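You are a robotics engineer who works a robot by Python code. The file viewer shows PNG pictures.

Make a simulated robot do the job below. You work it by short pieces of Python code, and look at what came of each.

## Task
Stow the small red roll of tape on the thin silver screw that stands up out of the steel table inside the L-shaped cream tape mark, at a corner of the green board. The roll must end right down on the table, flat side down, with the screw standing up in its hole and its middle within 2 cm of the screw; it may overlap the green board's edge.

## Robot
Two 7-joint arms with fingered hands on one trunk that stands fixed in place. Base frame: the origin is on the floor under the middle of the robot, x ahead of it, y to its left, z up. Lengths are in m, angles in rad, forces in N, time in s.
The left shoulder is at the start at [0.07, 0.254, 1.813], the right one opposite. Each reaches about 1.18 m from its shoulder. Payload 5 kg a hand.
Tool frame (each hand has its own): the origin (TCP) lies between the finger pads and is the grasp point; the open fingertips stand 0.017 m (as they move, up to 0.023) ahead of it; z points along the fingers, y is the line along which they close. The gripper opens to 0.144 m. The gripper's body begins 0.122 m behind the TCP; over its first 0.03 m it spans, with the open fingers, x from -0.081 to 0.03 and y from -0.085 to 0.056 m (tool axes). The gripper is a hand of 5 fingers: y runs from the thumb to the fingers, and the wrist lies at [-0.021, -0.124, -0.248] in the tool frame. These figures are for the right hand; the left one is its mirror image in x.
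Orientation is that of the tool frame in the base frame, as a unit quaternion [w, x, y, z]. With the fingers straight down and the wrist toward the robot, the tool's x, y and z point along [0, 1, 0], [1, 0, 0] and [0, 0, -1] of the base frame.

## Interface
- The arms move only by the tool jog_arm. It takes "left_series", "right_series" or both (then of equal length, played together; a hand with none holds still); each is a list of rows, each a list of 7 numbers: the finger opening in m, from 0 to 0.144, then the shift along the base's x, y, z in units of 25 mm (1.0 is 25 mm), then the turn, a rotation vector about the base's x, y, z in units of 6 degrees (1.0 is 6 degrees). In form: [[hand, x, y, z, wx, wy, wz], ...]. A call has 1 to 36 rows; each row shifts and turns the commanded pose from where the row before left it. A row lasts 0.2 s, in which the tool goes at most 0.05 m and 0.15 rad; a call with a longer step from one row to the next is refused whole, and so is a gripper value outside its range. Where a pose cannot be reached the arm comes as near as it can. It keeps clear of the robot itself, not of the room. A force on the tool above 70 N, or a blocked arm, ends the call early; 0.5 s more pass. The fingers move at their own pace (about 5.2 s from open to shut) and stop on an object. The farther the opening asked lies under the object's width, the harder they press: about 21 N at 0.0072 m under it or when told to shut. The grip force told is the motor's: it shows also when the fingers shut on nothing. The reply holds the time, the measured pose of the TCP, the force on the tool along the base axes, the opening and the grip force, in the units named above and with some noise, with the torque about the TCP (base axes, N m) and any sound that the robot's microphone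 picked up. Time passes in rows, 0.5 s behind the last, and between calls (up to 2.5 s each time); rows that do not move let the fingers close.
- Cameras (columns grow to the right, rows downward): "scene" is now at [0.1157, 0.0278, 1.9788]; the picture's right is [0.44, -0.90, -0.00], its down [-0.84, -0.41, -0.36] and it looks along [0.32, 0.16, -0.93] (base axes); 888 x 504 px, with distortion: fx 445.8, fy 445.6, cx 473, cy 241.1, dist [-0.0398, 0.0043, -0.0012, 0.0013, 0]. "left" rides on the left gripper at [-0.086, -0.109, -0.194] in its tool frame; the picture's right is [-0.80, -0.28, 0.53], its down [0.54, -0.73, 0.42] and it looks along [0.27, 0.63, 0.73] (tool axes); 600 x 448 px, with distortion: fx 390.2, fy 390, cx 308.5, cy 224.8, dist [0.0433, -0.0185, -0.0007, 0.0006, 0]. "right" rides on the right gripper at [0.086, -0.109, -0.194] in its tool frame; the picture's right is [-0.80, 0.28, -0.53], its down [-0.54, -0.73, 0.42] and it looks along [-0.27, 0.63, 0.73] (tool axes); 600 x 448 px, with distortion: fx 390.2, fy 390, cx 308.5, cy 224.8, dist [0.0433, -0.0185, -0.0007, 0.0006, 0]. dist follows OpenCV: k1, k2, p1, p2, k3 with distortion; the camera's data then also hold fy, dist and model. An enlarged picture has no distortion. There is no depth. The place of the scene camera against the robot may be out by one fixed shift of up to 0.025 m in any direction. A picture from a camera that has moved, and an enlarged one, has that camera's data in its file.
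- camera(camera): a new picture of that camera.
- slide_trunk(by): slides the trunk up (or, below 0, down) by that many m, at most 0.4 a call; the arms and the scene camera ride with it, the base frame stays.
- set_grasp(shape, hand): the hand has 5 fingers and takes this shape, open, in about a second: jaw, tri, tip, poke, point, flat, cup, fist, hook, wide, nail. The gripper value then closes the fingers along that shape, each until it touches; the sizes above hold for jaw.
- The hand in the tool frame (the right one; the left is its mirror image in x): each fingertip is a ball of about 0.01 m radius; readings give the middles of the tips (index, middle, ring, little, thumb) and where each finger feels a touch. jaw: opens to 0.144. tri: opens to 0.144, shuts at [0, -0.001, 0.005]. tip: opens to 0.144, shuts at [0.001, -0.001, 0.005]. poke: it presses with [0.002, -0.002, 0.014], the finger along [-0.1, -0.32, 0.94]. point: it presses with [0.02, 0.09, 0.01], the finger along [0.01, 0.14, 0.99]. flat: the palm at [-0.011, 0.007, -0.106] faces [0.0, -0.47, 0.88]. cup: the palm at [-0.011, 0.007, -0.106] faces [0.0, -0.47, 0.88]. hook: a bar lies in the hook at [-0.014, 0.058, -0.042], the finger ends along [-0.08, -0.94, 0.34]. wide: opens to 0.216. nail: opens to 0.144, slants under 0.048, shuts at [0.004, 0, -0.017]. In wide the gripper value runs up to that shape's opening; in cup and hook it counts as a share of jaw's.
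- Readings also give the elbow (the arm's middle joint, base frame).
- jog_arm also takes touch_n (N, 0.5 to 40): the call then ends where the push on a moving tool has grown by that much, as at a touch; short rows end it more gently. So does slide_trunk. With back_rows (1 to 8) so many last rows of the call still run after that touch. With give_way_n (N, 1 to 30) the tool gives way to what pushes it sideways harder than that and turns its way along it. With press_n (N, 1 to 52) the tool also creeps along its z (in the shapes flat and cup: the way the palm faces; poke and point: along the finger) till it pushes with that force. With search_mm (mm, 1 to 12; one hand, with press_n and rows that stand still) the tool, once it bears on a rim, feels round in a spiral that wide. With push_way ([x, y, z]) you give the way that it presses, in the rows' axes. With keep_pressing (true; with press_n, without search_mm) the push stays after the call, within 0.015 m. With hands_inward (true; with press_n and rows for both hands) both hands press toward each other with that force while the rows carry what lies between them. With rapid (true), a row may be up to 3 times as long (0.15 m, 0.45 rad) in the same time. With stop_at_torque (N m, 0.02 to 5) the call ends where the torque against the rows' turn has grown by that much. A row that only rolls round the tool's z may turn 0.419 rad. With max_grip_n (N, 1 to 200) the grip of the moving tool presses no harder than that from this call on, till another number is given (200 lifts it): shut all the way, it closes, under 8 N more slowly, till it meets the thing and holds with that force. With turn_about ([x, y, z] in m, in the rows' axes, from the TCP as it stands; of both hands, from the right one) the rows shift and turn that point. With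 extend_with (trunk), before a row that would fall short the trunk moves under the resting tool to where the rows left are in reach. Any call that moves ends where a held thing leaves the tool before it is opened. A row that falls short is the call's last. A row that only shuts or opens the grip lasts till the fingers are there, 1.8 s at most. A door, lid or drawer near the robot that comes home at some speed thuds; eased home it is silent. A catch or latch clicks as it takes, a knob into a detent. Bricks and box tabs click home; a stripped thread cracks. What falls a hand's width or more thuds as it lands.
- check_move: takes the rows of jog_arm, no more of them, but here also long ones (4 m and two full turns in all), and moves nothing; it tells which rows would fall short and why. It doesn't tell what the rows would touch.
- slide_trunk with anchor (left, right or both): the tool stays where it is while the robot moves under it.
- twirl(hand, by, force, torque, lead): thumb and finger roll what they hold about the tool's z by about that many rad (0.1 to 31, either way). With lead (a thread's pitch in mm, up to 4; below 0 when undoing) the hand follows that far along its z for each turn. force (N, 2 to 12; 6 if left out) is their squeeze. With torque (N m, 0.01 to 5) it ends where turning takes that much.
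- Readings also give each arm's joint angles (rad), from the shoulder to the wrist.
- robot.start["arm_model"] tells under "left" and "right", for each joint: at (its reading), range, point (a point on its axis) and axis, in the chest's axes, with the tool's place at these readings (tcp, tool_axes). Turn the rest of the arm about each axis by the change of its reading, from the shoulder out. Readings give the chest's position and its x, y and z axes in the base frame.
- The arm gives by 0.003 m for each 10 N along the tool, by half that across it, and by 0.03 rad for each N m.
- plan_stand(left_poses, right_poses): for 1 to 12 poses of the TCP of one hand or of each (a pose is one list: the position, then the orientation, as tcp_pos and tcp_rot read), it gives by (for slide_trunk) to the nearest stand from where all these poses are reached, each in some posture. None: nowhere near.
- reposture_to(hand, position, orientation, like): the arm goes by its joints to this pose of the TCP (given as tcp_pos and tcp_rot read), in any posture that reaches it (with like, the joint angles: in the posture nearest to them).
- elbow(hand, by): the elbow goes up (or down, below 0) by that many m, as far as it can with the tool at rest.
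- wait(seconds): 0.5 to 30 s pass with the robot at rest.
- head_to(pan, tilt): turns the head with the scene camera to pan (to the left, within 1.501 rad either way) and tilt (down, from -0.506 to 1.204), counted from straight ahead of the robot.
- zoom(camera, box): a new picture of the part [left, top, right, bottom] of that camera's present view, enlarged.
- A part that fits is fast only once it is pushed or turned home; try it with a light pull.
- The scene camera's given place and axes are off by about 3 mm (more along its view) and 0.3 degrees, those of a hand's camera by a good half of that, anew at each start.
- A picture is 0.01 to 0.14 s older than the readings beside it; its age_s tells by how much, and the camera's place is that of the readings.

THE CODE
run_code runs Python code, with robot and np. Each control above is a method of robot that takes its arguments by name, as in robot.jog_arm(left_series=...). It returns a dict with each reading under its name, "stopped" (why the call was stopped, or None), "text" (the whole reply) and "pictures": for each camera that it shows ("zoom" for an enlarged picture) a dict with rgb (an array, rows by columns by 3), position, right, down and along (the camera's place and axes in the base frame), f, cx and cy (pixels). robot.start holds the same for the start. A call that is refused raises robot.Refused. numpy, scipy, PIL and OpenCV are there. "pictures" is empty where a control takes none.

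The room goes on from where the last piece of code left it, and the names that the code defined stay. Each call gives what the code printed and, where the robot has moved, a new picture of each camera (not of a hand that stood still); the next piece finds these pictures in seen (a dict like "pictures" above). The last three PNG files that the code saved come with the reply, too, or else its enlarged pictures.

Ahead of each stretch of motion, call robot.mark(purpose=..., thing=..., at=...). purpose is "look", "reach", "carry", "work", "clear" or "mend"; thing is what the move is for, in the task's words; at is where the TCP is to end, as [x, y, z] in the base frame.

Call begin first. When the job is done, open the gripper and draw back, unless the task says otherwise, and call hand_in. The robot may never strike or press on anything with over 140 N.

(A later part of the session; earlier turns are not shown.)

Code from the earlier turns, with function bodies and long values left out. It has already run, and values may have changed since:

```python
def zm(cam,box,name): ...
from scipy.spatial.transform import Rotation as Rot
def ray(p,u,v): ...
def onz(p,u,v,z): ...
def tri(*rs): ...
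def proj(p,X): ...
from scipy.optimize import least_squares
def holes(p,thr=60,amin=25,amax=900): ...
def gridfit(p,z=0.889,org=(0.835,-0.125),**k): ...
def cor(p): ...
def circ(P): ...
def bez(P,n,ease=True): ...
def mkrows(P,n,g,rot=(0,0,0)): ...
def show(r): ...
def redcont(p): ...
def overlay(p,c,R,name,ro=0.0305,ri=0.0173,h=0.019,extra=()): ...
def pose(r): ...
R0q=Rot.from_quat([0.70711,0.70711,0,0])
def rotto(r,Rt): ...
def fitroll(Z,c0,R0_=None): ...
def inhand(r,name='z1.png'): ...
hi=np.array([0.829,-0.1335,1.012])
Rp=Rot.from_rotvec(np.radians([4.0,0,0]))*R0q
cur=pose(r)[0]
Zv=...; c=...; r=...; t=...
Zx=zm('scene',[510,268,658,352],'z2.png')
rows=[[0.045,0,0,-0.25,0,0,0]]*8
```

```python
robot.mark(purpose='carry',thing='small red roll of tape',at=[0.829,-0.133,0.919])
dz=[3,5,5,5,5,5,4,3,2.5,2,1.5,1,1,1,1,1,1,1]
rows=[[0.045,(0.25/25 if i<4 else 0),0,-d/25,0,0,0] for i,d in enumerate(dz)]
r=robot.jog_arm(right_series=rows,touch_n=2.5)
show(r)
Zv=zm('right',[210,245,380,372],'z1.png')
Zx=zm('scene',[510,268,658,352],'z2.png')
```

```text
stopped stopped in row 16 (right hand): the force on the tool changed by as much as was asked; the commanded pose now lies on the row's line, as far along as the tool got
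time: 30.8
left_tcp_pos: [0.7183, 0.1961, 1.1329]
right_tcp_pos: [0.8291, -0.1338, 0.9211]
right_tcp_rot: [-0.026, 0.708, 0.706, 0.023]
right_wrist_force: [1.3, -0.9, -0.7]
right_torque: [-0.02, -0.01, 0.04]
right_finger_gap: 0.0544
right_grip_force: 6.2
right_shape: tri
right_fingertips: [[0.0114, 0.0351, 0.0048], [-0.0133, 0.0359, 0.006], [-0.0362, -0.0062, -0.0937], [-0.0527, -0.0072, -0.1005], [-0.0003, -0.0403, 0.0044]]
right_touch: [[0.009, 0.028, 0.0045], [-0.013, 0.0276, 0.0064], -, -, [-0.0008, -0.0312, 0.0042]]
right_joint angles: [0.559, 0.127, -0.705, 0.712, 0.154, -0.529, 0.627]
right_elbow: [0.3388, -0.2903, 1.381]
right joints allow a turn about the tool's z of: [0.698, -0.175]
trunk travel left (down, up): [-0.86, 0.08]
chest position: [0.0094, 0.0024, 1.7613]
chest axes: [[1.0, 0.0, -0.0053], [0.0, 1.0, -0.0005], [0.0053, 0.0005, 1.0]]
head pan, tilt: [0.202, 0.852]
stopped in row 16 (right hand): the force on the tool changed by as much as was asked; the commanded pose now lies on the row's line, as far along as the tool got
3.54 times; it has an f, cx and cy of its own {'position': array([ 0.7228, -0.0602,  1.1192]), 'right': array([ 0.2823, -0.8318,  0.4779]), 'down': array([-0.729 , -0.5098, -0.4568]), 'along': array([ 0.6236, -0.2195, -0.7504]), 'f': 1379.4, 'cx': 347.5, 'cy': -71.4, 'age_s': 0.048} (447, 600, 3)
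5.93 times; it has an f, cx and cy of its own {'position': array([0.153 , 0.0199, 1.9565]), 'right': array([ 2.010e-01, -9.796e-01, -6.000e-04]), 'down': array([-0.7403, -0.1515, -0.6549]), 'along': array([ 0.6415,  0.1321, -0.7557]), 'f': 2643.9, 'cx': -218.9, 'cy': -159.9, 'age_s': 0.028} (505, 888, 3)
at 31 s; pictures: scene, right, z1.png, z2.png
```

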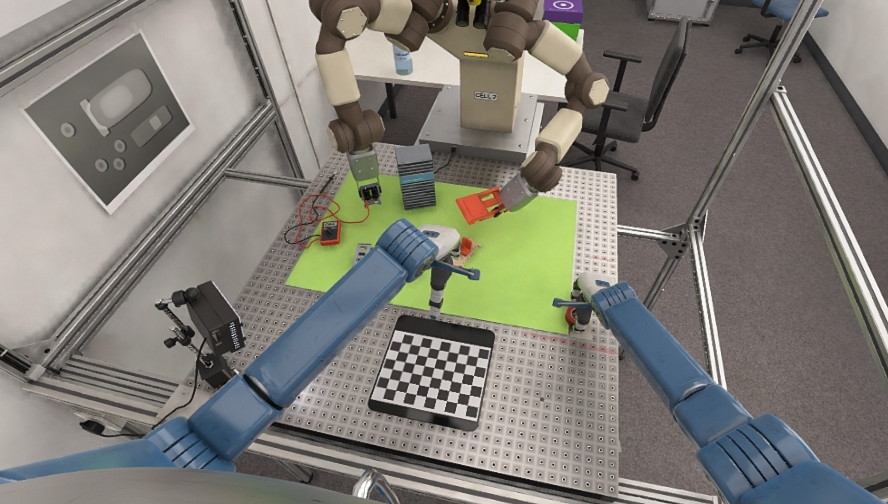

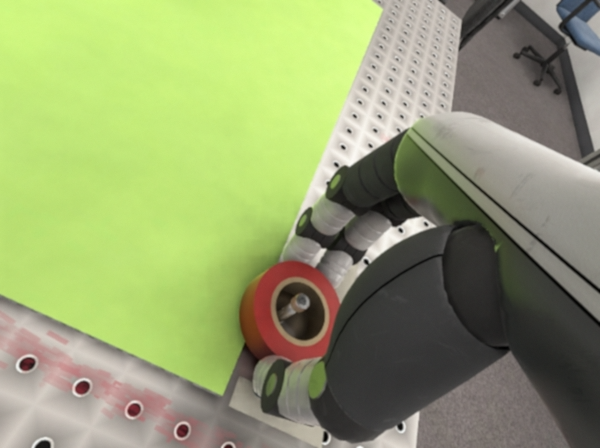

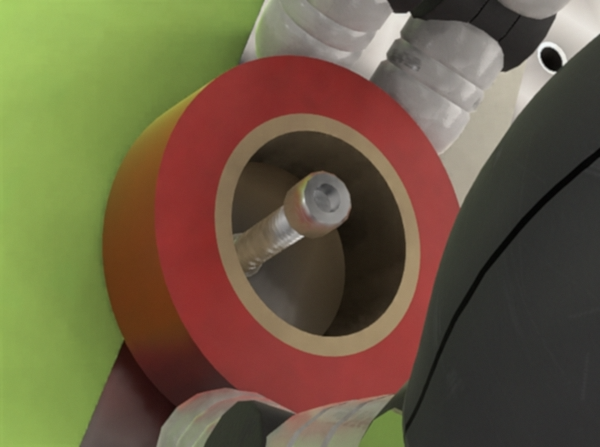

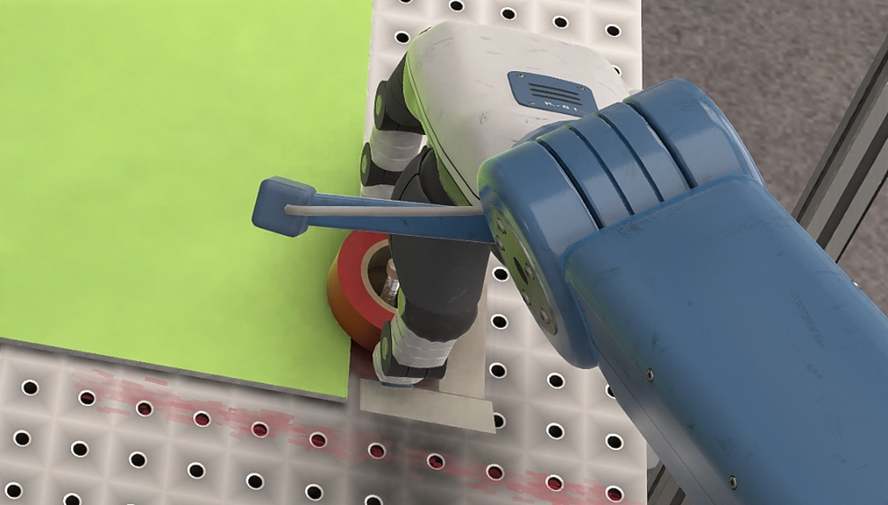

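```python
end=np.array([0.76,-0.20,1.06])
robot.mark(purpose='clear',thing='small red roll of tape',at=end.tolist())
cur=pose(r)[0]
rows=[[0.08,0,0,0,0,0,0]]
r=robot.jog_arm(right_series=rows)
print(r['stopped'],r['right_finger_gap'],r.get('right_touch'))
if r['right_finger_gap']>0.068:
    cur=pose(r)[0]
    r=robot.jog_arm(right_series=mkrows([cur,cur+[0,0,0.06],cur+[0,0,0.11],end],10,0.09,rot=rotto(r,R0q)))
    show(r)
    Zx=zm('scene',[510,278,658,362],'z1.png')
    u,v=proj(r['pictures']['right'] if 'right' in r['pictures'] else robot.camera(camera='right')['pictures']['right'],[0.828,-0.13,0.91])[0]
    print(u,v)
    Zy=zm('right',[int(max(0,u-80)),int(max(0,v-60)),int(u+80),int(v+60)],'z2.png')
```

```text
None 0.0788 None
stopped None
time: 35.0
left_tcp_pos: [0.7178, 0.1964, 1.1328]
right_tcp_pos: [0.7614, -0.1989, 1.0604]
right_tcp_rot: [0.002, 0.706, 0.708, 0.003]
right_wrist_force: [0.7, -0.4, -1.0]
right_torque: [-0.02, -0.02, 0.05]
right_finger_gap: 0.0888
right_grip_force: 0.1
right_shape: tri
right_fingertips: [[0.0141, 0.0535, 0.0047], [-0.0121, 0.055, 0.0063], [-0.0348, -0.0098, -0.0787], [-0.0511, -0.0117, -0.0879], [-0.0006, -0.0554, 0.0039]]
right_joint angles: [0.358, 0.415, -0.654, 1.456, 0.155, -0.967, 0.661]
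right_elbow: [0.2507, -0.4204, 1.3653]
right joints allow a turn about the tool's z of: [2.269, -2.094]
trunk travel left (down, up): [-0.86, 0.08]
chest position: [0.0081, -0.0008, 1.7637]
chest axes: [[1.0, 0.0001, -0.0046], [-0.0001, 1.0, 0.0002], [0.0046, -0.0002, 1.0]]
head pan, tilt: [0.202, 0.852]
5.92 times; it has an f, cx and cy of its own {'position': array([0.1517, 0.0187, 1.957 ]), 'right': array([ 0.2011, -0.9796, -0.0011]), 'down': array([-0.7399, -0.1511, -0.6556]), 'along': array([ 0.642 ,  0.1326, -0.7552]), 'f': 2638.3, 'cx': -217.8, 'cy': -218.7, 'age_s': 0.021} (505, 888, 3)
179.11025958993534 253.92499111779375
3.73 times; it has an f, cx and cy of its own {'position': array([ 0.6506, -0.1137,  1.2533]), 'right': array([ 0.2802, -0.7969,  0.5351]), 'down': array([-0.7237, -0.5417, -0.4277]), 'along': array([ 0.6307, -0.2673, -0.7286]), 'f': 1454.7, 'cx': 778.8, 'cy': 118.5, 'age_s': 0.041} (447, 600, 3)
at 35 s; pictures: scene, right, z1.png, z2.png
```

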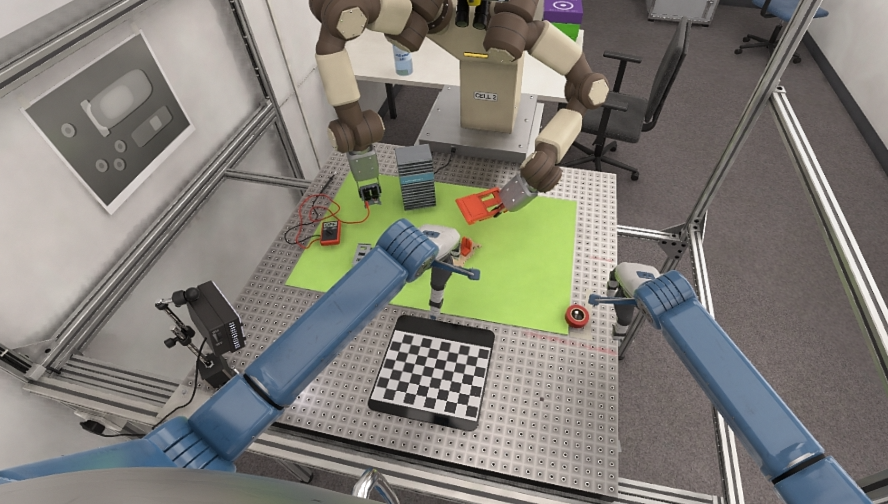

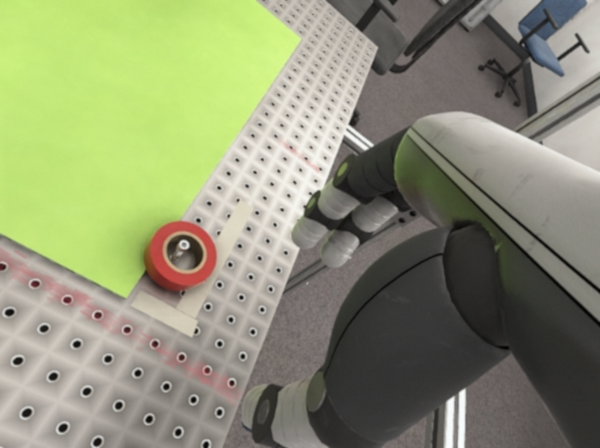

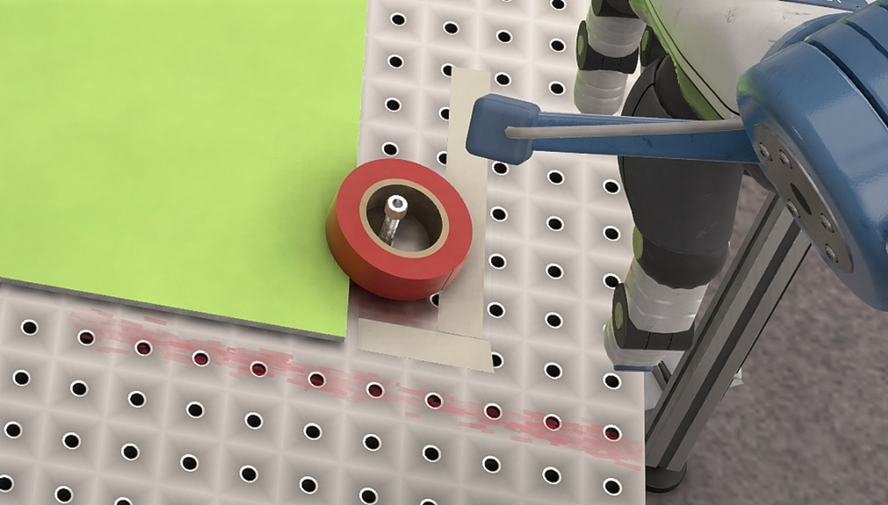

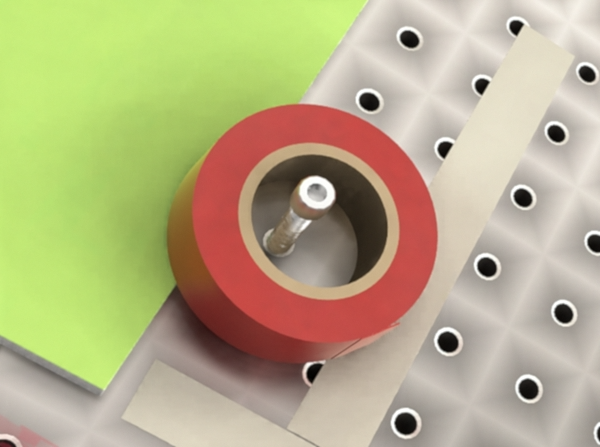

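```python
data=[]
for Z in (cor(Zx),Zy):
    uv=redcont(Z)[1][::3].astype(float);rs=[ray(Z,u,v) for u,v in uv]
    data.append((rs[0][0],np.array([d for _,d in rs])))
def res(x):
    n=Rot.from_rotvec([x[3],x[4],0]).apply([0,0,1.]);top=x[:3]+0.0095*n
    return np.concatenate([np.linalg.norm(o+D*(((top-o)@n)/(D@n))[:,None]-top,axis=1)-0.02058 for o,D in data])
s=least_squares(res,[0.828,-0.133,0.912,0,0],x_scale=[1e-3]*3+[0.02]*2)
head=tri(ray(cor(Zx),397,203),ray(Zy,317,191))[0]
print('roll',s.x[:3].round(4),'tilt',np.degrees(s.x[3:]).round(1),'screw head',head.round(4),'offset',np.linalg.norm(head[:2]-s.x[:2]).round(4))
A=zm('scene',[680,340,888,504],'z1.png')
```

```text
roll [ 0.8237 -0.1317  0.9181] tilt [6.2 1.7] screw head [ 0.823  -0.1277  0.9399] offset 0.0041
2.87 times; it has an f, cx and cy of its own {'position': array([0.1517, 0.0187, 1.957 ]), 'right': array([ 0.2011, -0.9796, -0.0011]), 'down': array([-0.7399, -0.1511, -0.6556]), 'along': array([ 0.642 ,  0.1326, -0.7552]), 'f': 1278.9, 'cx': -477.4, 'cy': -287.0, 'age_s': 0.021} (505, 888, 3)
at 35 s; pictures: z1.png
```

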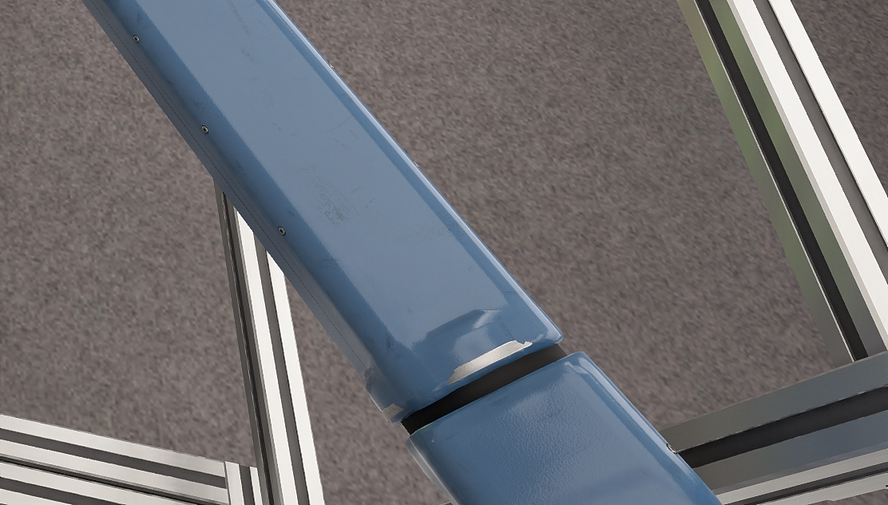

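Request:
hand_in()

```text
Handed in.
```

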